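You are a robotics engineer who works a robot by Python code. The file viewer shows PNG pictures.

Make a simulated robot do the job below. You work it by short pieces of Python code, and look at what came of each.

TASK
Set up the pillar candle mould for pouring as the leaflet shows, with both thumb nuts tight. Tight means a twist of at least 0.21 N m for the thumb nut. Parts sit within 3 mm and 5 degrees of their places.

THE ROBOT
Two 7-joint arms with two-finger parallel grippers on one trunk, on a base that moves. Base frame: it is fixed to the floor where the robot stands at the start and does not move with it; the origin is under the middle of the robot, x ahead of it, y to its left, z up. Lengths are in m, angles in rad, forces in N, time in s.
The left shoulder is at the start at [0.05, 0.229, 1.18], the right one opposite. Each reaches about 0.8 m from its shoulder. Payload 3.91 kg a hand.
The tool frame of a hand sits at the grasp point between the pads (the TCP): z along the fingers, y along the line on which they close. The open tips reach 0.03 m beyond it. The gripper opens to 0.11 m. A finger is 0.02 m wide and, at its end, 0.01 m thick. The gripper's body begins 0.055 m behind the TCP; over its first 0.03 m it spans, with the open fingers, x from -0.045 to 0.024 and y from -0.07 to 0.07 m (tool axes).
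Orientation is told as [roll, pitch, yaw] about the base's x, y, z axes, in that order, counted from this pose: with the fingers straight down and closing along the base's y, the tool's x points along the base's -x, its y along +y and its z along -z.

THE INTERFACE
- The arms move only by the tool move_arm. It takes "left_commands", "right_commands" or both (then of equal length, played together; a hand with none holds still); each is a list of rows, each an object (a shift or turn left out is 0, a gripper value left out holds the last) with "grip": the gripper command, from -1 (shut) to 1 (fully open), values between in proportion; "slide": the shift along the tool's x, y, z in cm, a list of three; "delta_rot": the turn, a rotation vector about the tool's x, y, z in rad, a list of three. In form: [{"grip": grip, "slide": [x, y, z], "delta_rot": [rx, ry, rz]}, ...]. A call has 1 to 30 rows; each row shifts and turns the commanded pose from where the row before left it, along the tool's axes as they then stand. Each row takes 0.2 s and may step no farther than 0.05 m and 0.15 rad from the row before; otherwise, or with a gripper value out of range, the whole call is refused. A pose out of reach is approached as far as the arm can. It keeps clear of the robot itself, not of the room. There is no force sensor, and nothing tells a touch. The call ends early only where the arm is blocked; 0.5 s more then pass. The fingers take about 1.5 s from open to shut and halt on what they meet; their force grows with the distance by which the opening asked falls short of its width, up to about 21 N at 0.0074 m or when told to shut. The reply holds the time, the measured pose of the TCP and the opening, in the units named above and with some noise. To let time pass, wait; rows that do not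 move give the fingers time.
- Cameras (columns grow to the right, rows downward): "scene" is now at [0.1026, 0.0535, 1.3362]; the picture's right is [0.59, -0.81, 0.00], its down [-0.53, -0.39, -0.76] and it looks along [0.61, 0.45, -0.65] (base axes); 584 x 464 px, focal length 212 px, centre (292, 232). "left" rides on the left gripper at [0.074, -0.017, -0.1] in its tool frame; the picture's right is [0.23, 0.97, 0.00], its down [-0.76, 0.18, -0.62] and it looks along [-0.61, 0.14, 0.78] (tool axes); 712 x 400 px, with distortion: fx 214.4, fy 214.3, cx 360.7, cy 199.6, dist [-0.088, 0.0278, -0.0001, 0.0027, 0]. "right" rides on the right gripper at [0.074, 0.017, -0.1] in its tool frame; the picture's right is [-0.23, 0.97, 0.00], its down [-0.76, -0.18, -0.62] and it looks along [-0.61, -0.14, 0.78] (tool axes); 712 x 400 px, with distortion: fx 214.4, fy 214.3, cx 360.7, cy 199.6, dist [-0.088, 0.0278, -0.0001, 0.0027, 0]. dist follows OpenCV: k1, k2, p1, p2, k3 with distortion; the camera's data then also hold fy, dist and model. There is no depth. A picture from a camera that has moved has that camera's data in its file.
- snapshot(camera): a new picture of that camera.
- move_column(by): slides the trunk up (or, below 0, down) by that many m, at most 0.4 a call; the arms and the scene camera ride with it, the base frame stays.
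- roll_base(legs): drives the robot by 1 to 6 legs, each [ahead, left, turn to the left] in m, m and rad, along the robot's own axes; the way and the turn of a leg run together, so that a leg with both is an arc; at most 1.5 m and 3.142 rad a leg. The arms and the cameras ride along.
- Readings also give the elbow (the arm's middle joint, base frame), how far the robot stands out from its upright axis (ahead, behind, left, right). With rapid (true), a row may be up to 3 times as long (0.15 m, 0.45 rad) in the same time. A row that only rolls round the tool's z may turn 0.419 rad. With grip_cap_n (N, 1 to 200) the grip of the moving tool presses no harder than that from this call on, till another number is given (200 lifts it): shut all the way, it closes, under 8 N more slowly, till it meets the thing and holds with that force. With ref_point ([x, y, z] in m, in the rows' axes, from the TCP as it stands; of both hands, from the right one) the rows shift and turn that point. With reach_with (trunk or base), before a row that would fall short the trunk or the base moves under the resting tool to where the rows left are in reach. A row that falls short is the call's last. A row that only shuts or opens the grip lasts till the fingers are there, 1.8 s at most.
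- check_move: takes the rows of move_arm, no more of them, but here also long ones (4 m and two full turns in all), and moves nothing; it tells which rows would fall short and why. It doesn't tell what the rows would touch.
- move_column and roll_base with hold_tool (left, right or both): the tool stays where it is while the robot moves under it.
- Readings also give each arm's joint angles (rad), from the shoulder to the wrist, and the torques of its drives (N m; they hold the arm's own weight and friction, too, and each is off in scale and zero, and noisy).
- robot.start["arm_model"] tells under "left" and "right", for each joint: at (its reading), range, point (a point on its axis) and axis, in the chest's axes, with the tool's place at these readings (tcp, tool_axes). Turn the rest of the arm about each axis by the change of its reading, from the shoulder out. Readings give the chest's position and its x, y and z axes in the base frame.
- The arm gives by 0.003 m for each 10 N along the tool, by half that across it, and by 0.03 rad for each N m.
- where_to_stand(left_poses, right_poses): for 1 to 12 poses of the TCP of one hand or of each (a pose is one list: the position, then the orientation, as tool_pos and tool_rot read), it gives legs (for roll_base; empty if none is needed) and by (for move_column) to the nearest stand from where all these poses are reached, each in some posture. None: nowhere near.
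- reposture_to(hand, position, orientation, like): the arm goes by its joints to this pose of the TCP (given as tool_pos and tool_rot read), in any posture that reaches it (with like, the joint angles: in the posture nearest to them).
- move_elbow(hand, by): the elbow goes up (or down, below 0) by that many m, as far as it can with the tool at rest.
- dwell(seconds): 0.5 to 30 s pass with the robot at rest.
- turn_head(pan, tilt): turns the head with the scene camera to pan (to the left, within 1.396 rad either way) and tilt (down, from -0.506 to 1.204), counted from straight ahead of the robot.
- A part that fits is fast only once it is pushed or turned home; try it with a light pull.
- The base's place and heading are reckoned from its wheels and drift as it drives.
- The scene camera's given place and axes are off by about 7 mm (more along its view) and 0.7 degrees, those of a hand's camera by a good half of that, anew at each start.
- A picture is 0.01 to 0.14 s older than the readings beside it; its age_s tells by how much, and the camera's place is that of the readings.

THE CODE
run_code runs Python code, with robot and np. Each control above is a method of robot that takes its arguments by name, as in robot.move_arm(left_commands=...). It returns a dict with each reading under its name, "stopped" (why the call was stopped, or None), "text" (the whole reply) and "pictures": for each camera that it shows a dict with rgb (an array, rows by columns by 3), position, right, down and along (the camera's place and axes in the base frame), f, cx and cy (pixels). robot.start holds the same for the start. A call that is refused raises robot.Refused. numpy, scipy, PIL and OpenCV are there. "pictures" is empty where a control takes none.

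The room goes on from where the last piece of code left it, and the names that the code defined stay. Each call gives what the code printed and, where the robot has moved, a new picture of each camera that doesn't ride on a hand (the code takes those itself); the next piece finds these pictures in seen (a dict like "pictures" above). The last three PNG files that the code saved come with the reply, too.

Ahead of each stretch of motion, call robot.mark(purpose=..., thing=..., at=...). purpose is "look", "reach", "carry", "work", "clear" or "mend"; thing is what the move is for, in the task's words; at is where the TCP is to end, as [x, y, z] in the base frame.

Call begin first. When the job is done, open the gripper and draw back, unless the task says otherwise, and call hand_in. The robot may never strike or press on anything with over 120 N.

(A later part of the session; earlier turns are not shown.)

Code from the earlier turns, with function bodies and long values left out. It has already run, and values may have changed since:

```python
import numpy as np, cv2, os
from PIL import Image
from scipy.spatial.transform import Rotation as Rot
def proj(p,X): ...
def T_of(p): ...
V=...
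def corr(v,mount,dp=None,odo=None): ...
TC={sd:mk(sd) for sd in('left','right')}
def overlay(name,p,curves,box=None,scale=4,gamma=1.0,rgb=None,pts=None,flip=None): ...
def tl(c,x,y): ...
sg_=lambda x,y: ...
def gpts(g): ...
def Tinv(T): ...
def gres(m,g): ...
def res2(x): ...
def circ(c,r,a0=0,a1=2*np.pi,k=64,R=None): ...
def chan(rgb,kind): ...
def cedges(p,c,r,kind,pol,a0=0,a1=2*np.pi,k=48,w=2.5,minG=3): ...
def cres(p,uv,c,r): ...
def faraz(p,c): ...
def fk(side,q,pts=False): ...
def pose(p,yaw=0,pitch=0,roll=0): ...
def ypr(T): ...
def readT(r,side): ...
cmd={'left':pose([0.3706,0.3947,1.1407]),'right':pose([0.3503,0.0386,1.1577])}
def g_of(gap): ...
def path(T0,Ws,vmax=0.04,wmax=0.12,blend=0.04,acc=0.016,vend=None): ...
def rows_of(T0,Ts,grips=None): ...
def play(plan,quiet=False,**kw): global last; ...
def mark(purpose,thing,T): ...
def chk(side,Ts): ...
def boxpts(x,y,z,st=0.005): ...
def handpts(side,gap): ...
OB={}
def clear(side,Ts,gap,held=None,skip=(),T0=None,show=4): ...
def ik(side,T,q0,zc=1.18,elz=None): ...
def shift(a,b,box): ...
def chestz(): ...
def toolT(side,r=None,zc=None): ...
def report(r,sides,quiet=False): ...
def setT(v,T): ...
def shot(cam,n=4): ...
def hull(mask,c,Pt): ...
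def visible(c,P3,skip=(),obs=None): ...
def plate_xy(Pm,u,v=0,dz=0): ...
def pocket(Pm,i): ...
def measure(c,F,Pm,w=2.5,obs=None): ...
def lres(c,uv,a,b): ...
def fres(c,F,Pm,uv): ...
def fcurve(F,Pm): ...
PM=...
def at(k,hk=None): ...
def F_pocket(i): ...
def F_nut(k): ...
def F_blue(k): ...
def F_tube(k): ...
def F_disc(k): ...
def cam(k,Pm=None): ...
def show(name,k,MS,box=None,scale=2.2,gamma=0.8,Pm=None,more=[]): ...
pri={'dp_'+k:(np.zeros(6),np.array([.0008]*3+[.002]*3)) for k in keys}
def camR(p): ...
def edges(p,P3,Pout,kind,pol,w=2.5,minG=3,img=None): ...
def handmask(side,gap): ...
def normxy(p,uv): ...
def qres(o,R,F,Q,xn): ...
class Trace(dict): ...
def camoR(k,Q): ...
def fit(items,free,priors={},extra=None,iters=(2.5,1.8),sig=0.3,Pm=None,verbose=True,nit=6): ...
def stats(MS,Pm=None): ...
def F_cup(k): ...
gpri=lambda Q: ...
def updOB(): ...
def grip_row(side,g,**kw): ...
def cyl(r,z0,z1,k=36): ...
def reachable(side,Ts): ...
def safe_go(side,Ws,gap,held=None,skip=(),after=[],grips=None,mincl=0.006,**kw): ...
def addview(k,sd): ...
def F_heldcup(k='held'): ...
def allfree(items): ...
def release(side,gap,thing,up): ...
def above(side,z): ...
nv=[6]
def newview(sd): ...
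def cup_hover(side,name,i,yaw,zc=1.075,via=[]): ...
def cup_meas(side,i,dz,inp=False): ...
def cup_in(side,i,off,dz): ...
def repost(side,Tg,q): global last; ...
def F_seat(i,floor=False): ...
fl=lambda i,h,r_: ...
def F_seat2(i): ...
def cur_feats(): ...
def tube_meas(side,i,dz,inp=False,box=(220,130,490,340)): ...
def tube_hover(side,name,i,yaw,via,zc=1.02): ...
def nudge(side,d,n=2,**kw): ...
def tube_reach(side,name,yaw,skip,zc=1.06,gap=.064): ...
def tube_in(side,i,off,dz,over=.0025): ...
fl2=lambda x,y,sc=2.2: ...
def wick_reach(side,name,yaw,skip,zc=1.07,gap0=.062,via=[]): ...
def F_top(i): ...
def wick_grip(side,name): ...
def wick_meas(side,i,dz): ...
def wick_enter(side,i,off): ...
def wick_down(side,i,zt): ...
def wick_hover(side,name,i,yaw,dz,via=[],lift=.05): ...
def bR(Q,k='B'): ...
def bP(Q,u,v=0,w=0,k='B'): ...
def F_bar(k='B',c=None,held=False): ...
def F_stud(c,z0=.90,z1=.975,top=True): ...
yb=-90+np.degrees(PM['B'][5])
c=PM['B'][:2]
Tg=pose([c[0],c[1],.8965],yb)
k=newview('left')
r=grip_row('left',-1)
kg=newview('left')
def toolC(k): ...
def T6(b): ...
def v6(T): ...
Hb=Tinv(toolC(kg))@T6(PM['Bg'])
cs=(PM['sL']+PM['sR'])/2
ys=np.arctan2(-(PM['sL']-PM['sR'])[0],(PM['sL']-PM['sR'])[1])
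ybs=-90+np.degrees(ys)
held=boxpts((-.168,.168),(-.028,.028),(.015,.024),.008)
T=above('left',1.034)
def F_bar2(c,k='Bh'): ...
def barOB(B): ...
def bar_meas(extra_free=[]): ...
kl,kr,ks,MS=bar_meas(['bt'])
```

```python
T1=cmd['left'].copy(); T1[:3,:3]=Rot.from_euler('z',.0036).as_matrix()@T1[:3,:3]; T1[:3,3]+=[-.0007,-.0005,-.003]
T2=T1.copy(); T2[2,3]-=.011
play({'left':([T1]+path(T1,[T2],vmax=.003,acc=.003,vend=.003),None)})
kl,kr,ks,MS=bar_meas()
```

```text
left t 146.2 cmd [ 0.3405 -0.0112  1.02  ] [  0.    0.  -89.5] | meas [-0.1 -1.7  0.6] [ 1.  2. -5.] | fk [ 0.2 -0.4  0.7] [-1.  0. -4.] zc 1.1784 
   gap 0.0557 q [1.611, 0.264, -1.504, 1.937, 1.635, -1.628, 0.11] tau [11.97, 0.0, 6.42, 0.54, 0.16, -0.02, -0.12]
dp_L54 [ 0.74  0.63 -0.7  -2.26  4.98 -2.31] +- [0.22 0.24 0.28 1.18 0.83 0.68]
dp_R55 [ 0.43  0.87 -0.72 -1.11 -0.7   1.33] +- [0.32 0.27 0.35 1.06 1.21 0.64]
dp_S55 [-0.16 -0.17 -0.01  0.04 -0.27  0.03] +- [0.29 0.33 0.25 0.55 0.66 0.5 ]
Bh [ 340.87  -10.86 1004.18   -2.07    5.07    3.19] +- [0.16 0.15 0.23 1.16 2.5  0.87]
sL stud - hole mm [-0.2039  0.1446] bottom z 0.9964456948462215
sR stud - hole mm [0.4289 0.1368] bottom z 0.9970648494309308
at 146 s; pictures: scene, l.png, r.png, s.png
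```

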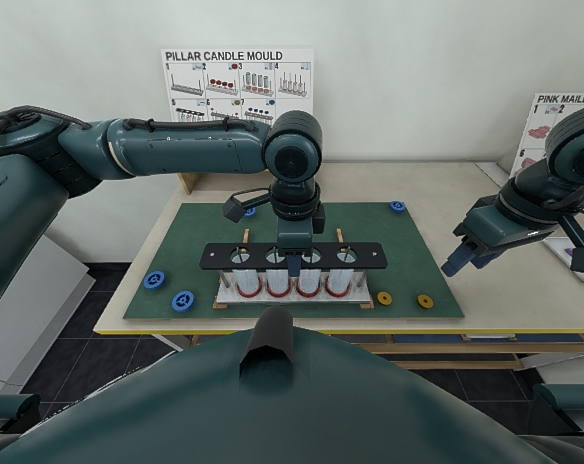

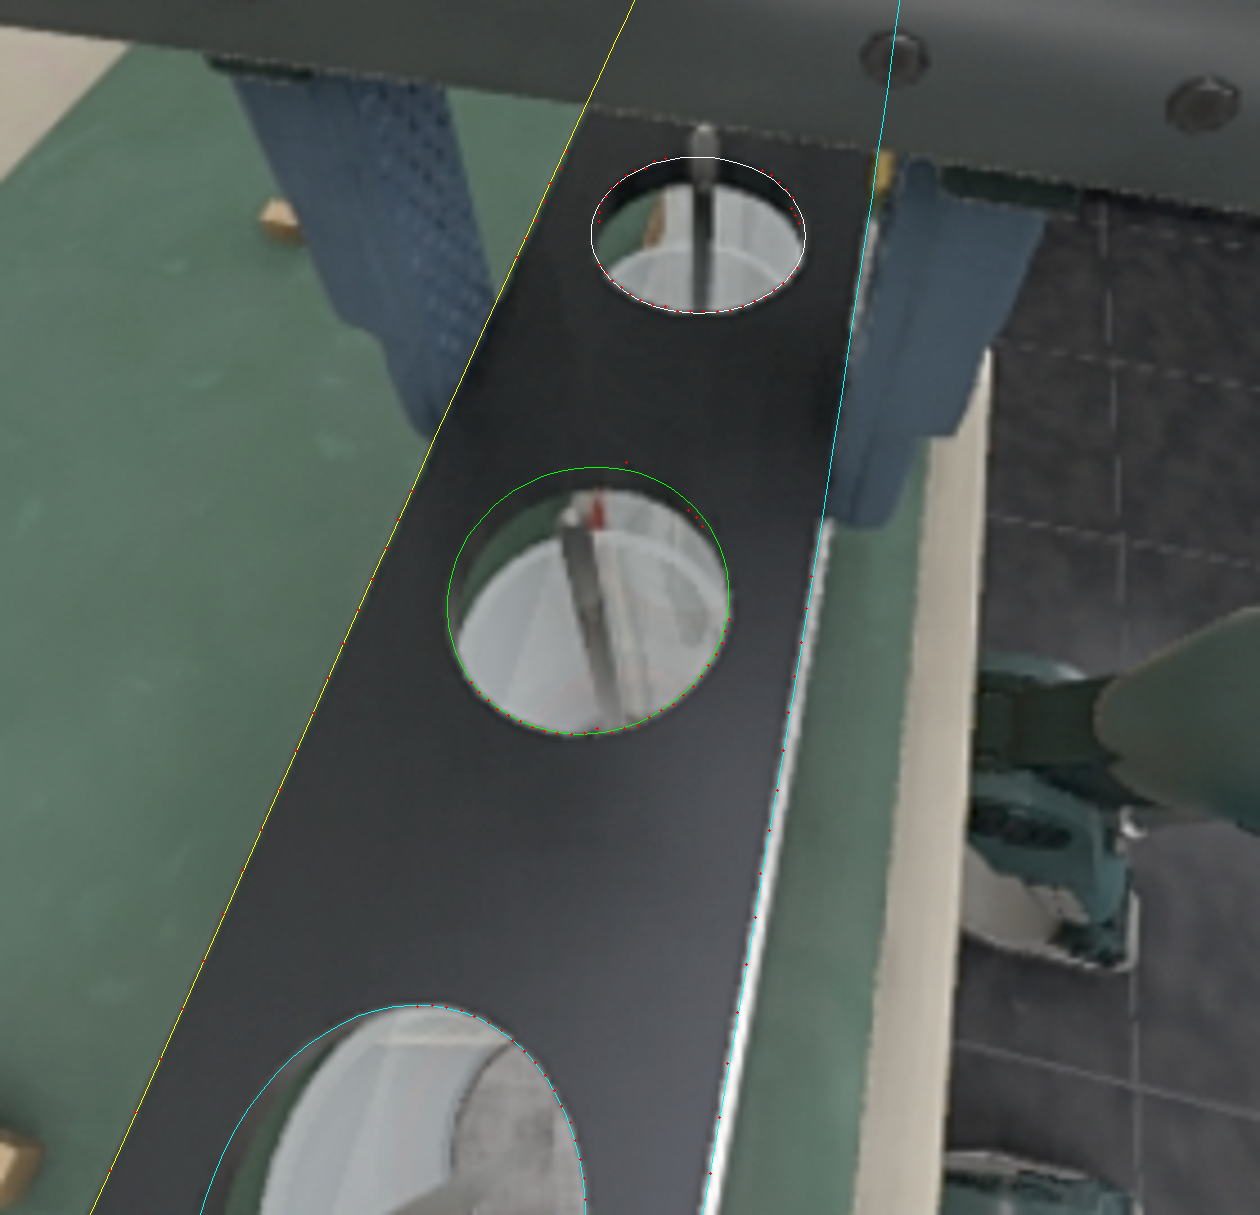

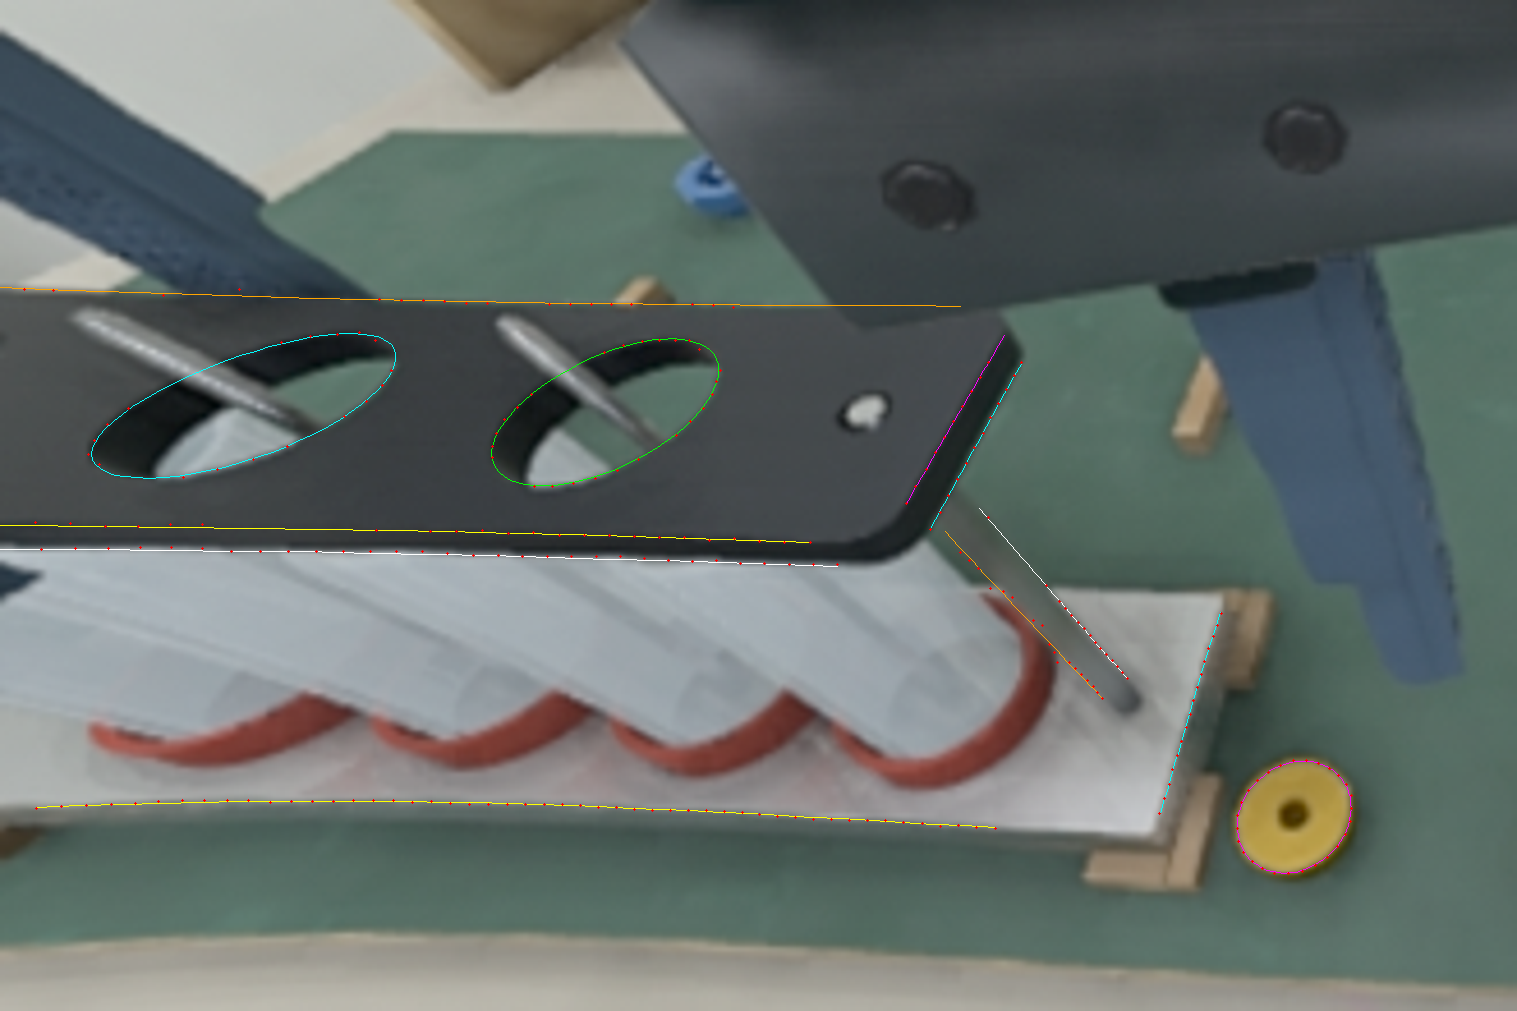

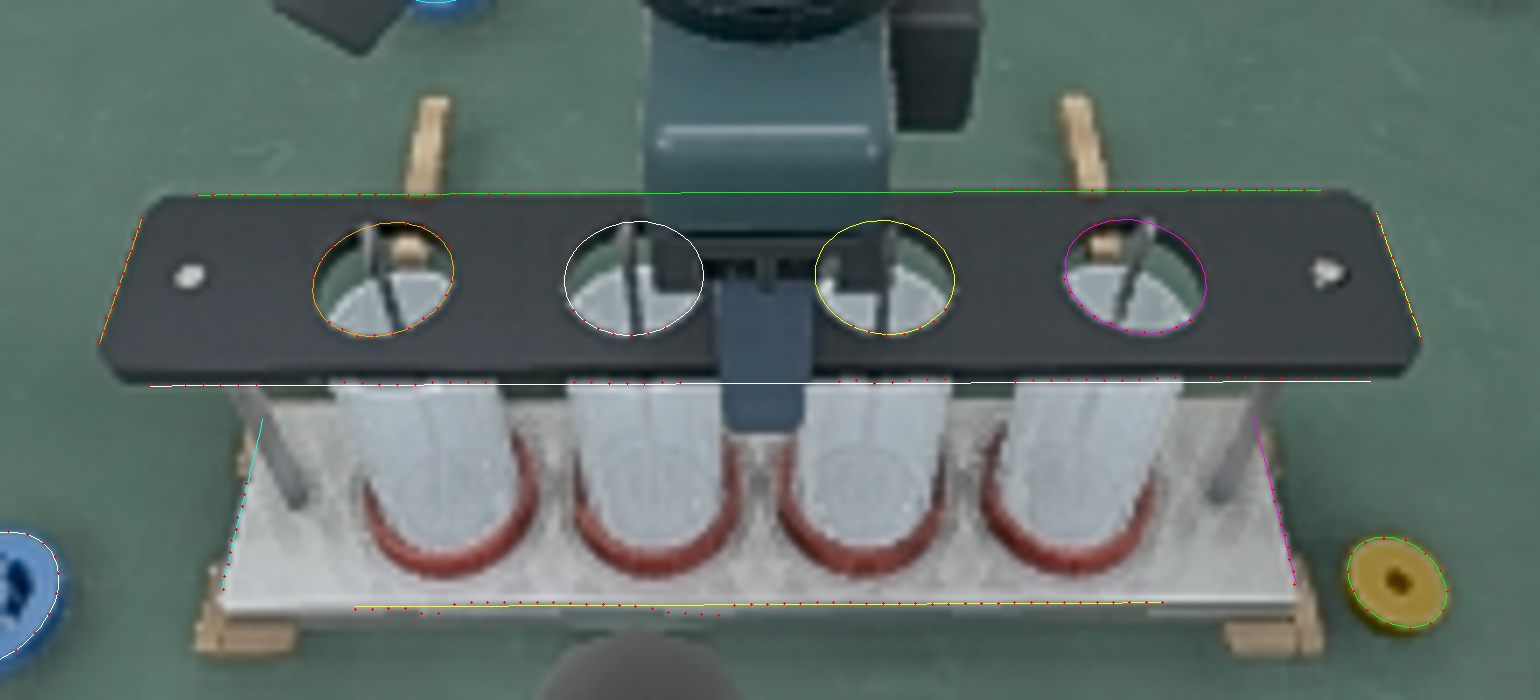

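```python
T=above('left',cmd['left'][2,3]-.0205)
play({'left':(path(cmd['left'],[T],vmax=.006,acc=.004,vend=.003),None)})
kl,kr,ks,MS=bar_meas()
```

```text
left t 147.4 cmd [ 0.3405 -0.0112  0.9995] [  0.    0.  -89.5] | meas [ 0.9 -0.6  1.5] [ 1.  2. -5.] | fk [-0.2 -0.3  1.8] [ 2.  2. -5.] zc 1.1785 
   gap 0.0557 q [1.578, 0.264, -1.536, 1.941, 1.593, -1.604, 0.11] tau [10.26, -1.04, 4.93, 0.34, 0.01, -0.02, -0.1]
dp_L56 [ 1.36  0.57  0.24 -2.07  4.21 -1.93] +- [0.22 0.23 0.28 1.21 0.87 0.66]
dp_R57 [ 0.06  0.88 -0.66 -1.17 -1.58  1.18] +- [0.36 0.29 0.37 1.1  1.31 0.65]
dp_S57 [-0.09 -0.04 -0.11 -0.21 -0.22  0.53] +- [0.3  0.34 0.25 0.55 0.67 0.5 ]
Bh [341.12 -10.72 985.75  -1.23   3.74   2.38] +- [0.16 0.14 0.23 1.19 2.78 0.86]
sL stud - hole mm [-0.5906 -0.0061] bottom z 0.9781407407171259
sR stud - hole mm [ 0.2885 -0.0127] bottom z 0.9785088943226486
at 147 s; pictures: scene, l.png, r.png, s.png
```

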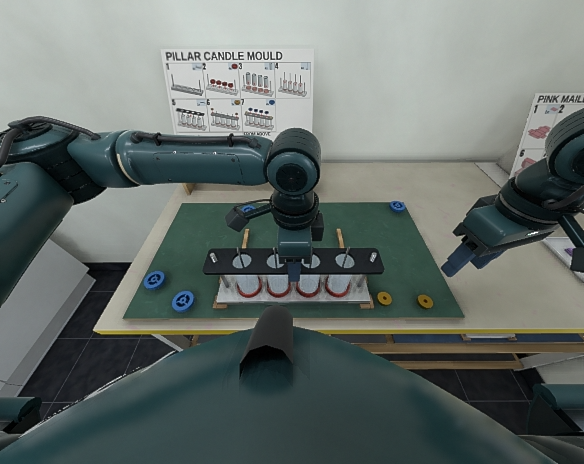

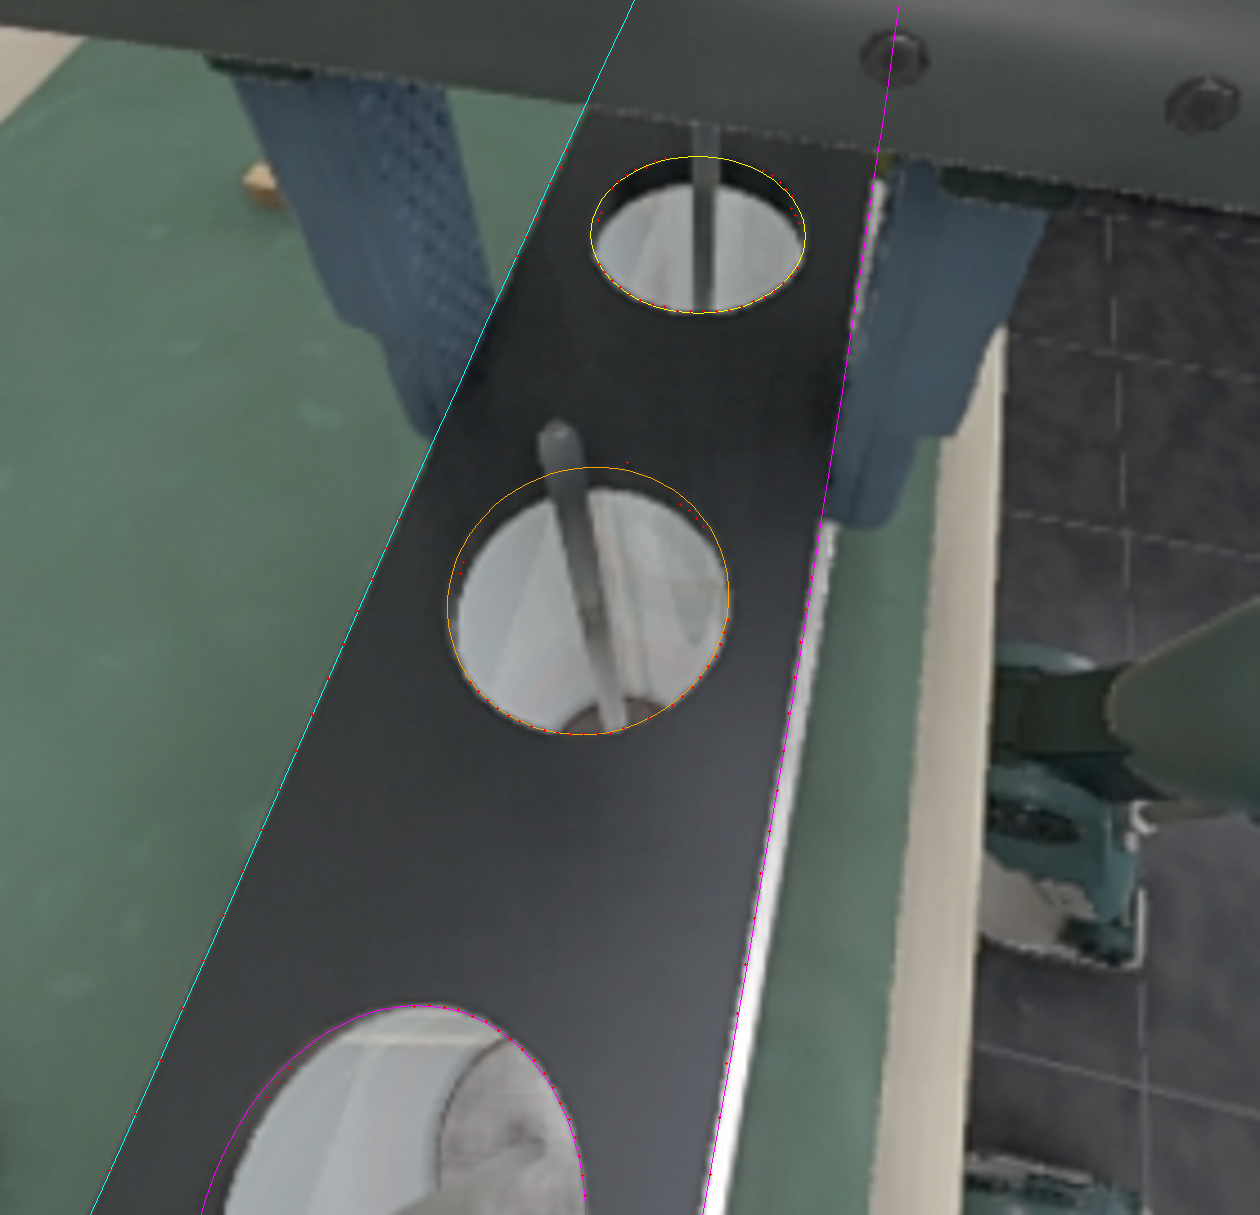

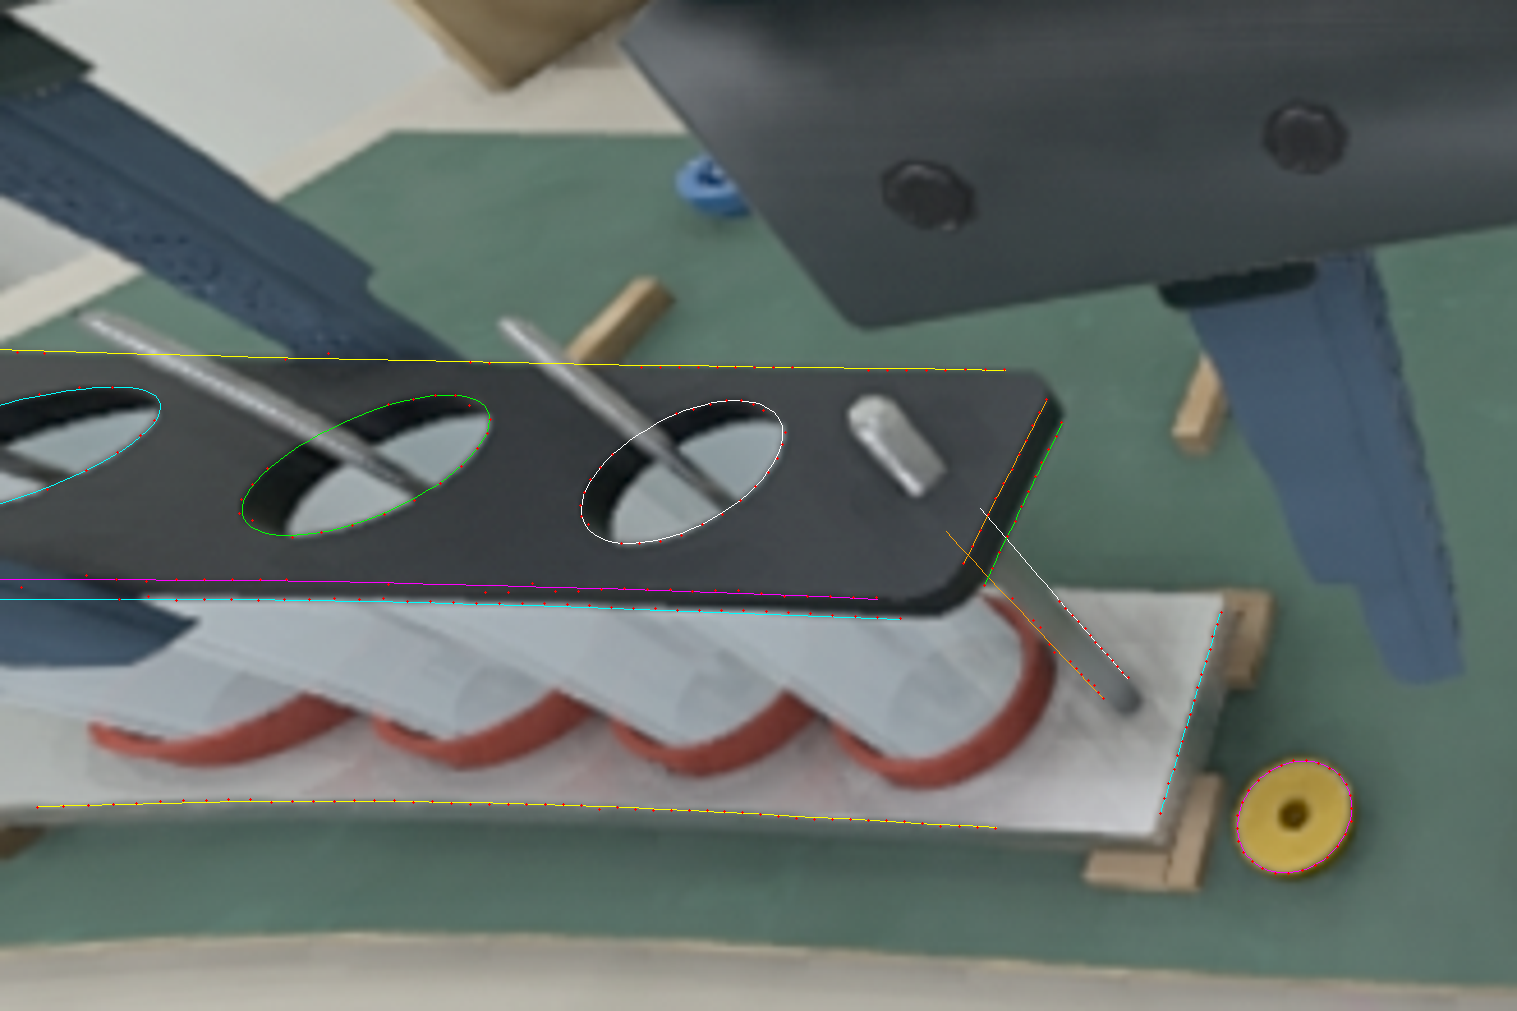

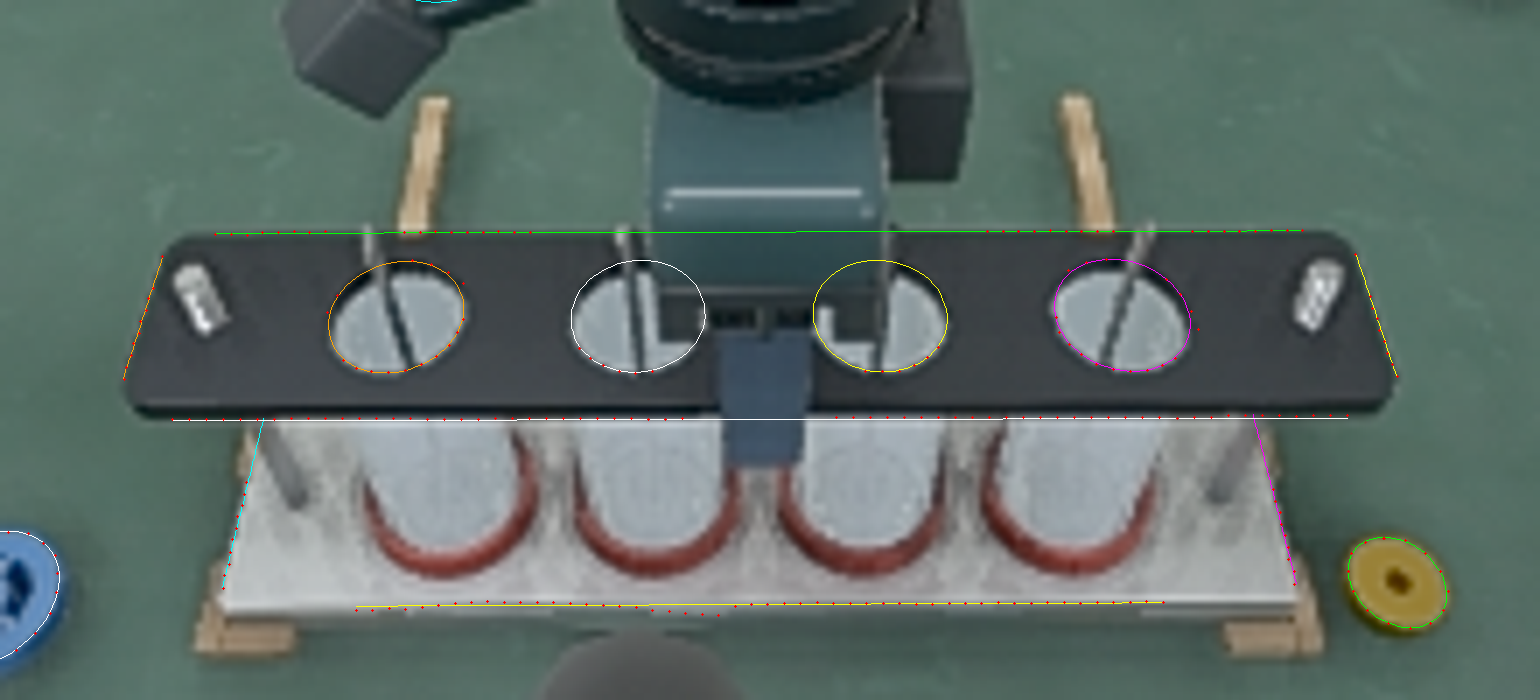

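```python
PM['Bf']=PM['Bh'].copy(); BO=barOB(PM['Bf'])
release('left',.074,'top plate',1.09)
mark('clear','top plate',pose([.36,.365,1.07]))
safe_go('left',[above('left',1.095),pose([.355,.22,1.095],-45),pose([.36,.365,1.07],-10)],.074,grips=lambda N:[None]*6+[g_of(.064)]*(N-6),blend=.04,vend=.012)
OB.update(BO)
kl=newview('left'); overlay('l.png',cam(kl),[],None,2.2,.8)
def nutcur(k): return [circ([*PM[k],PM['zmat'][0]+h],r_) for h,r_ in((.014,.015),(0,.015),(.007,.015),(0,.008))]
ims=[]
for k,nm in(('R3','nutA'),('R2','nutA'),('L17','nutA'),('R4','nutA')):
    uv=np.round(np.array([711,399])-proj(cam(k),[*PM[nm],.868])).astype(int); box=(uv[0]-45,uv[1]-35,uv[0]+45,uv[1]+35)
    ims.append(overlay(None,cam(k),nutcur(nm)[:2],box,8,.45))
out=Image.new('RGB',(1440,1120))
for j,im in enumerate(ims): out.paste(im,((j%2)*720,(j//2)*560))
out.save('r.png')
```

```text
clearance mm [('t1', np.float64(20.6)), ('t2', np.float64(20.8)), ('w2', np.float64(32.7)), ('w1', np.float64(33.6))]
left t 151.6 cmd [0.36  0.365 1.07 ] [  0.   0. -10.] | meas [ 0.8 -0.6  0. ] [-3. -4. -2.] | fk [-0.3 -0.4  0.1] [-4. -3. -3.] zc 1.1827 
   gap 0.0638 q [1.637, 1.41, -1.377, 2.058, 1.705, -1.789, 0.487] tau [6.5, -0.62, 5.24, 0.44, 0.09, -0.15, -0.09]
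at 152 s; pictures: scene, l.png, r.png
```

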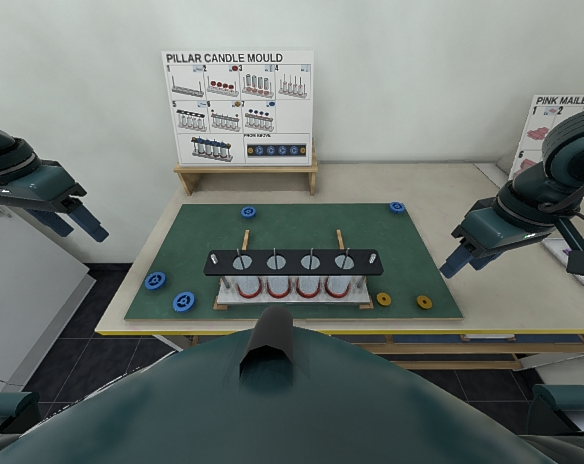

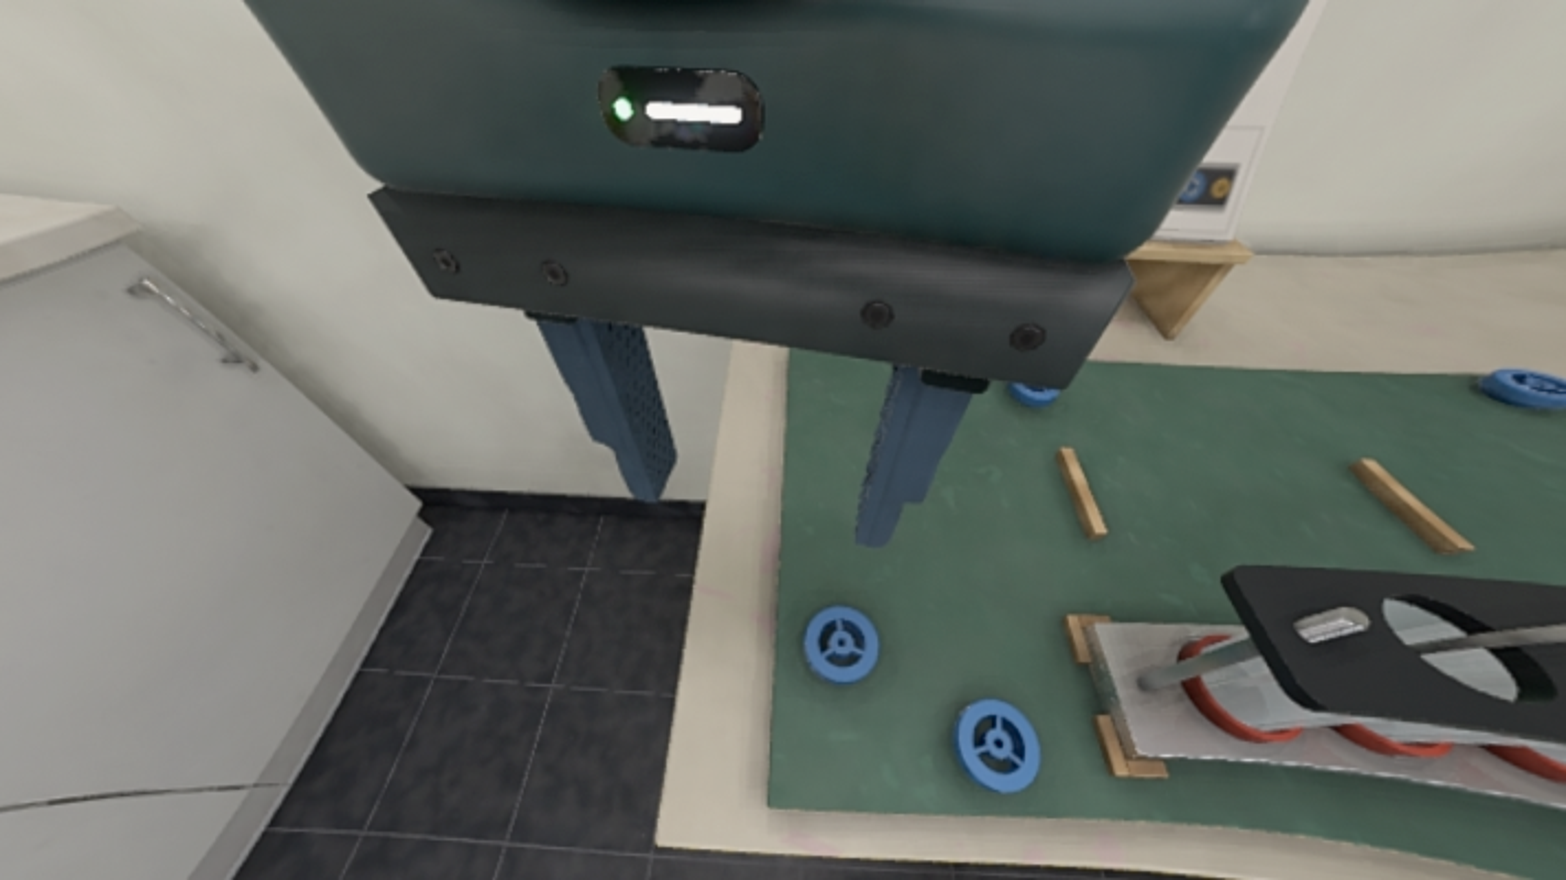

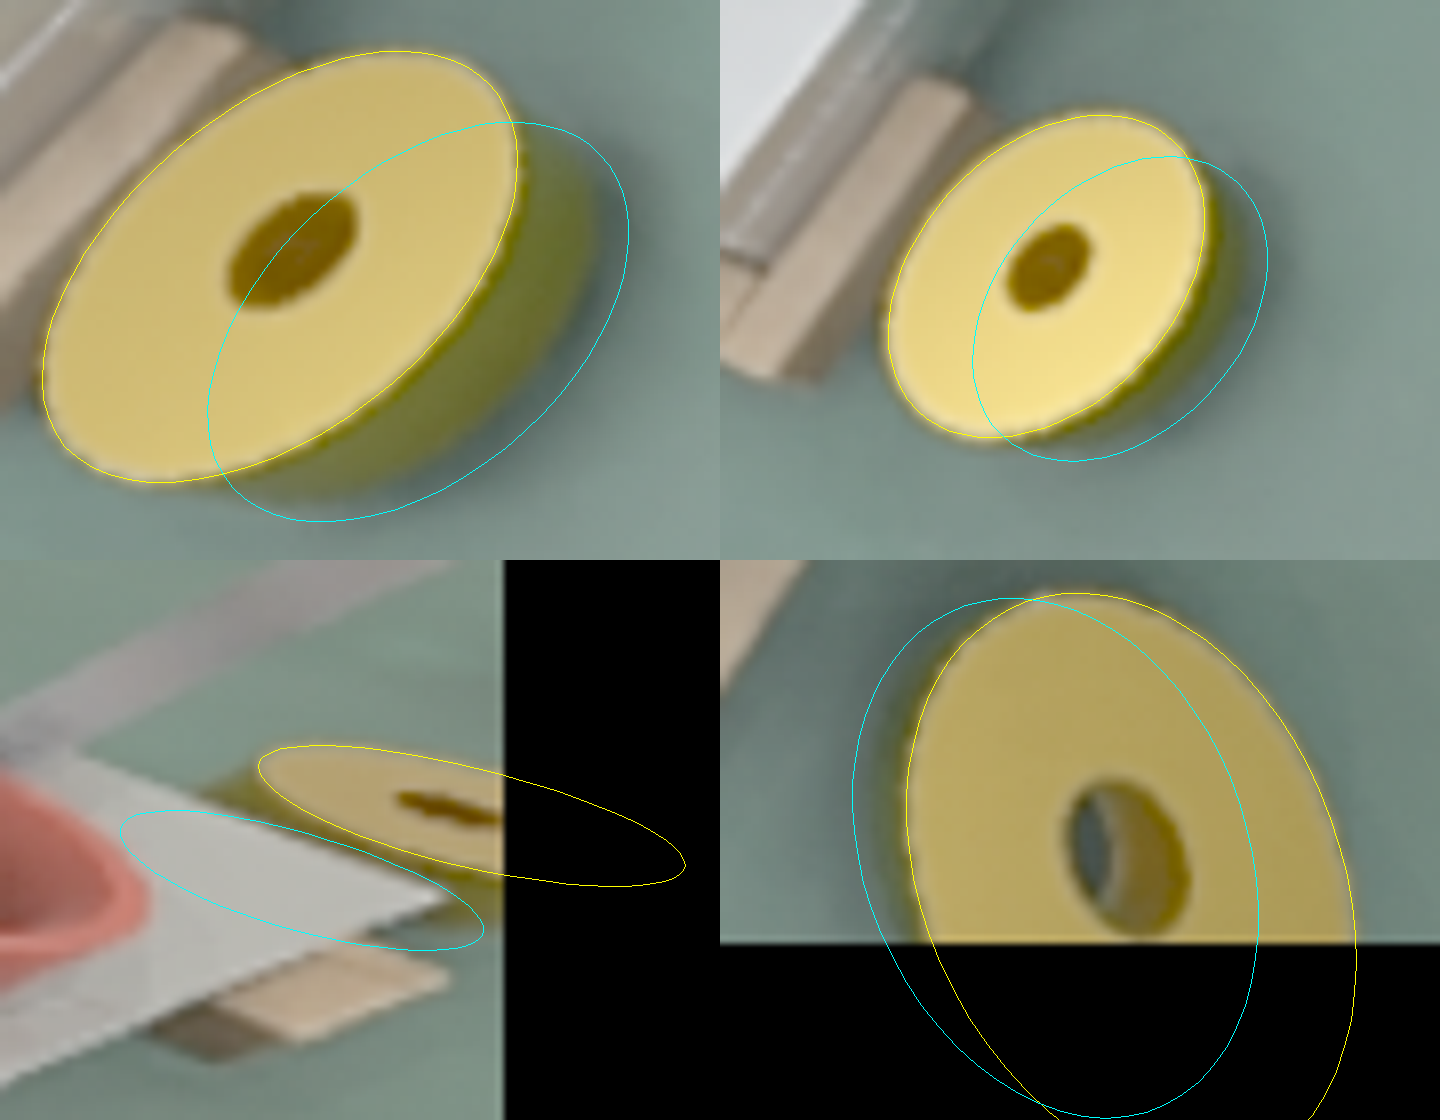

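```python
def F_barf(c):
    return [(*F[:6],tuple(BO)+tuple('t%d'%j for j in range(4)),F[7]) for F in F_bar2(c,'Bf') if not F[0].startswith('bs')]
def F_tip(c):
    o=[]
    for F in F_stud(c,.989,1.002): o.append((F[0]+'u',F[1],F[2],8,'gray',-1,F[6]+tuple(BO),8))
    return o
def scene_feats(k,tip=True):
    c=cam(k); return cur_feats()+F_barf(c)+(F_stud(c,.89,.97)+(F_tip(c) if tip else []) if c['cam']!='scene' else [])
kl=newview('left'); kr=newview('right'); ks='S%d'%nv[0]; addview(ks,'scene')
pr={'dp_'+k:pri['dp_'+k] for k in(kl,kr,ks)}; pr['Bf']=(np.array([.3409,-.01073,.9858,0,0,.0053]),np.array([.0005,.0005,.0005,.001,.002,.003]))
MS=fit([(k,scene_feats(k)) for k in(kl,kr,ks)],list(pr),pr)
for nm,sg in(('sL',1),('sR',-1)): print(nm,'stud - hole mm',(PM[nm]-bP(PM,sg*.14975,0,0,k='Bf')[:2])*1e3)
show('r1.png',kr,MS,(60,150,300,310),6,.7)
c=PM['nutB']; Tg=pose([c[0],c[1],.895],15); mark('reach','thumb nut',Tg)
safe_go('right',[Tg],.05,skip=['nutB'],vmax=.03,vend=.005)
k=newview('right'); MS=fit([(k,cur_feats())],['dp_'+k,'nutB'],{'dp_'+k:pri['dp_'+k],'nutB':(PM['nutB'].copy(),.002)}); show('r0.png',k,MS)
print('nut in tool',(Tinv(toolC(k))@np.array([*PM['nutB'],PM['zmat'][0],1]))[:3]*1e3)
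```

```text
dp_L59 [-1.07 -0.14  0.23 -0.17 -4.45  2.49] +- [0.21 0.17 0.33 0.61 0.64 0.54]
dp_R60 [-0.58  0.86 -0.59 -0.22 -1.8  -0.34] +- [0.21 0.16 0.34 0.73 0.9  0.54]
dp_S60 [-0.85 -0.01 -0.08 -0.17 -1.41  0.19] +- [0.37 0.45 0.29 0.73 0.88 0.57]
Bf [340.84 -10.74 985.99   0.07   1.69   4.08] +- [0.06 0.12 0.15 0.7  1.58 0.61]
sL stud - hole mm [-0.086   0.0083]
sR stud - hole mm [0.2829 0.0002]
clearance mm [('nutA', np.float64(34.9)), ('bar0', np.float64(53.1)), ('bar1', np.float64(54.8)), ('bar2', np.float64(67.7))]
right t 153.3 cmd [ 0.308  -0.2999  0.895 ] [ 0.  0. 15.] | meas [ 1.3 -1.8 -1.3] [-1. -0.  5.] | fk [ 0.8 -1.3 -1.1] [-3.  1.  3.] zc 1.1827 
   gap 0.0499 q [1.391, 1.356, -1.768, 2.295, -1.854, 1.323, -2.428] tau [5.11, 0.55, 5.99, 2.8, -0.04, -0.08, 0.02]
dp_R61 [ 0.15  0.47 -0.24  0.65  0.13 -1.32] +- [0.33 0.35 0.37 1.49 1.83 1.26]
nutB [ 307.89 -299.97] +- [0.23 0.29]
nut in tool [ 0.7764  1.0188 32.4046]
at 153 s; pictures: scene, r1.png, r0.png
```

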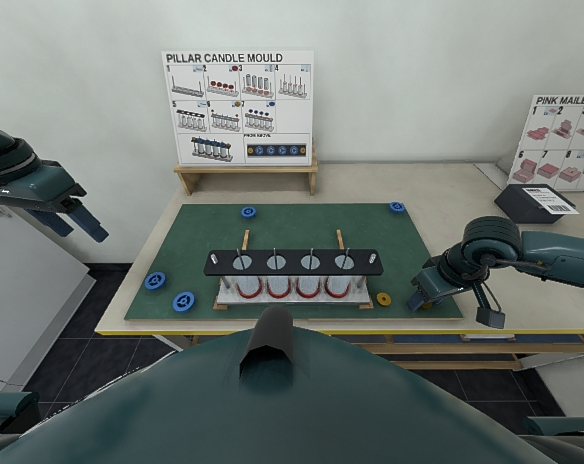

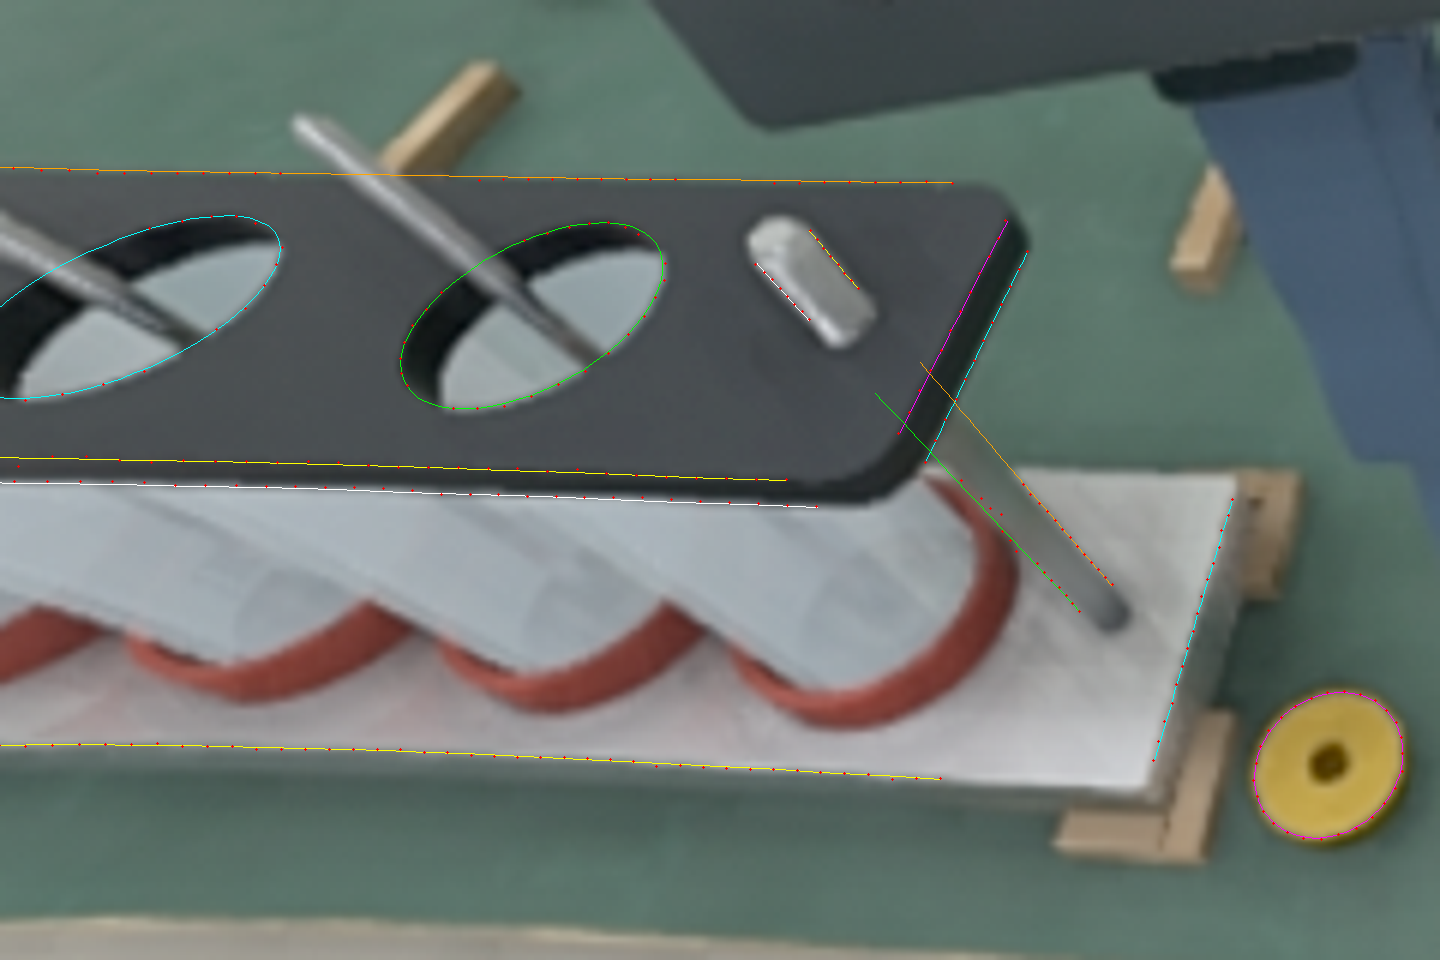

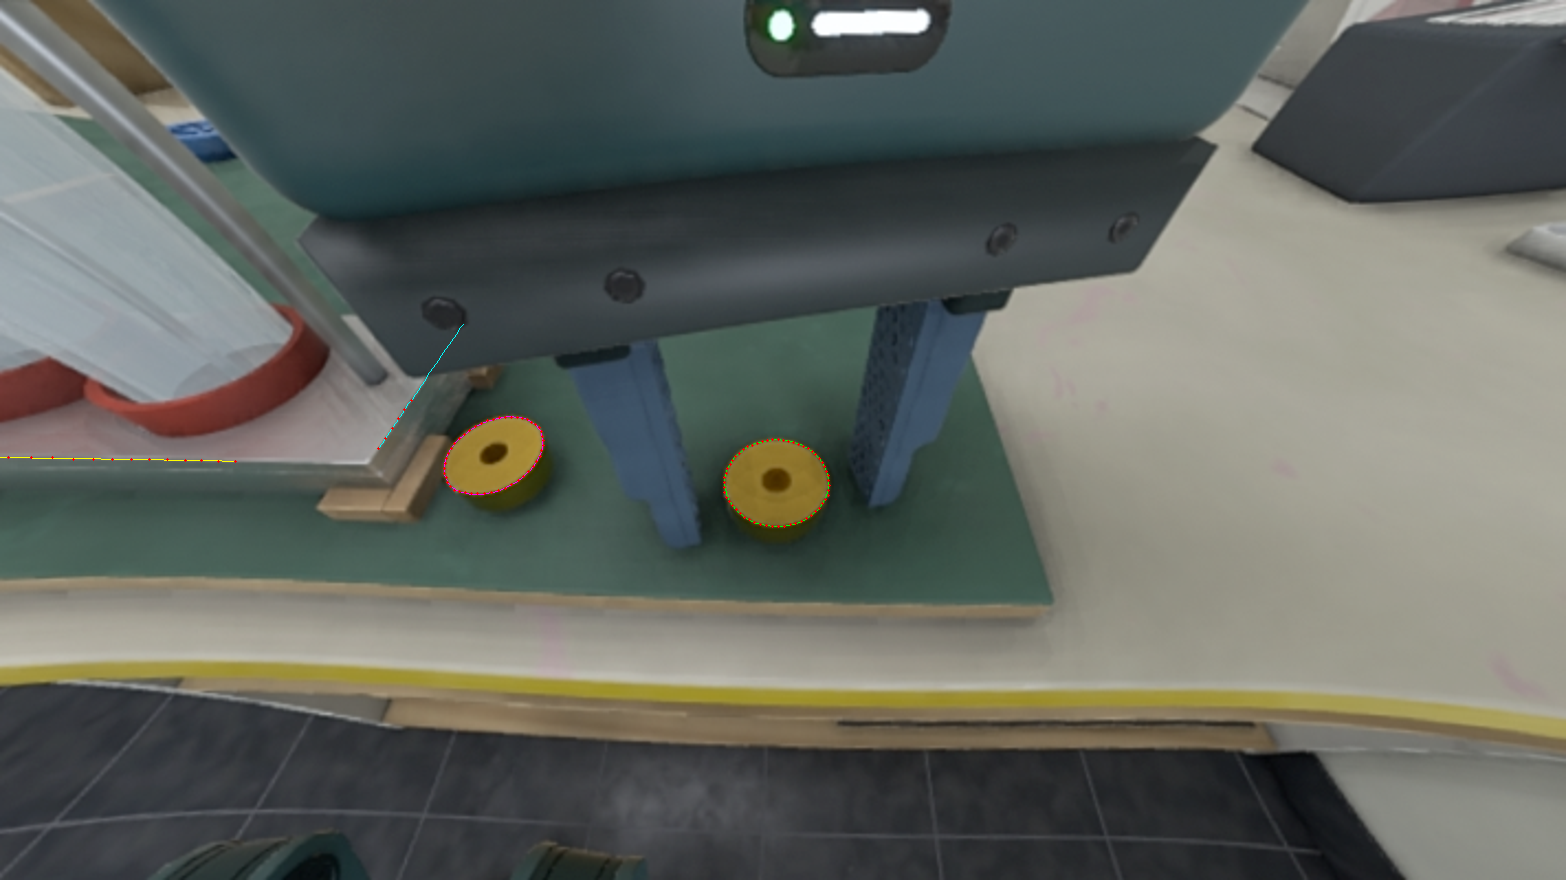

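```python
def centre_grip(side,name,lo,hi,gap1,dzt):
    k=side[0].upper()+str(nv[0]); e=(Tinv(toolC(k))@np.array([*PM[name],PM['zmat'][0],1]))[:3]-[0,0,dzt]
    T=cmd[side].copy(); Ts=[];gs=[]
    if np.linalg.norm(e)>.0005: T[:3,3]+=T[:3,:3]@e; Ts=[T.copy()];gs=[g_of(gap1)]
    r=play({side:(Ts+[T],gs+[-1])}); assert lo<r[side+'_finger_gap']<hi
    return toolT(side)[2,3]+PM['dp_'+k][2]-PM['zmat'][0]
PM['hn']=np.zeros(3); PM['rbore']=np.array([.0041])
F_hn=[('hn','c',lambda Q:(Q['hn']+[0,0,Q['hnut'][0]],Q['rnut'][0]),'all','yellow',-1,('held',)+tuple(BO)+('studL','studR'),5),('hnb','c',lambda Q:(Q['hn']+[0,0,Q['hnut'][0]],Q['rbore'][0]),'all','r',1,('held',)+tuple(BO)+('studL','studR'),5)]
F_hn[0]=(*F_hn[0][:4],'r',*F_hn[0][5:])
def nut_meas(side,sk,dz,zsd=.0004,name='r.png'):
    k=newview(side); T=V[k]['Tfk']; PM['hn']=T[:3,3]+T[:3,2]*dz; V[k]['OB']['held']=(*PM['hn'][:2],.015,PM['hn'][2],PM['hn'][2]+.014)
    pr={'dp_'+k:pri['dp_'+k],'hn':(PM['hn'].copy(),np.array([.003,.003,zsd]))}
    MS=fit([(k,scene_feats(k,False)+F_hn)],list(pr),pr,iters=(2.5,1.5))
    off=np.array([*PM[sk],1.0047])-PM['hn']; print('stud tip - nut bottom mm',off*1e3,'nut in tool',(Tinv(toolC(k))@[*PM['hn'],1])[:3]*1e3); show(name,k,MS,(230,140,480,350),5.5,0.7); return off
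dz=centre_grip('right','nutB',.027,.032,.042,.0332); print(dz); del OB['nutB']
p=PM['sR']; mark('carry','thumb nut',pose([p[0],p[1],1.0047+dz]))
safe_go('right',[above('right',1.07),pose([p[0],p[1],1.07],55),pose([p[0],p[1],1.0047+dz+.005],58)],.03,cyl(.015,dz-.014,dz),skip=['studR'],blend=.035,vend=.005)
off=nut_meas('right','sR',dz)
print(robot.check_move(right_commands=[{'delta_rot':[0,0,.4]}]*14)['text'])
```

```text
right t 154.0 cmd [ 0.307  -0.2991  0.8958] [ 0.  0. 15.] | meas [ 0.9 -1.2 -1.1] [-1. -0.  5.] | fk [ 0.9 -1.6 -1. ] [-2. -0.  2.] zc 1.1827 
   gap 0.029 q [1.391, 1.358, -1.766, 2.3, -1.854, 1.325, -2.424] tau [5.01, 1.12, 6.01, 2.33, -0.04, 0.01, -0.04]
0.03329873857944232
clearance mm [('bar0', np.float64(23.9)), ('bar1', np.float64(23.9)), ('bar2', np.float64(23.9)), ('bar3', np.float64(23.9))]
right t 157.1 cmd [ 0.3417 -0.1605  1.043 ] [ 0.  0. 58.] | meas [ 0.6  0.1 -0.9] [ 2. -1.  4.] | fk [ 0.7 -0.4 -1.2] [-1.  1.  4.] zc 1.1821 
   gap 0.0291 q [1.724, 0.85, -1.555, 2.222, -1.41, 1.614, -2.782] tau [8.63, -0.84, 6.73, 0.86, -0.06, -0.08, -0.01]
dp_R62 [-0.57 -0.77  0.22  3.38 -2.58  0.37] +- [0.16 0.2  0.17 0.85 0.73 0.49]
hn [ 342.45 -161.12 1008.6 ] +- [0.2  0.2  0.34]
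stud tip - nut bottom mm [-0.718   0.632  -3.9006] nut in tool [-0.2699 -0.2318 33.7525]
every row is in reach
at 157 s; pictures: scene, r.png
```

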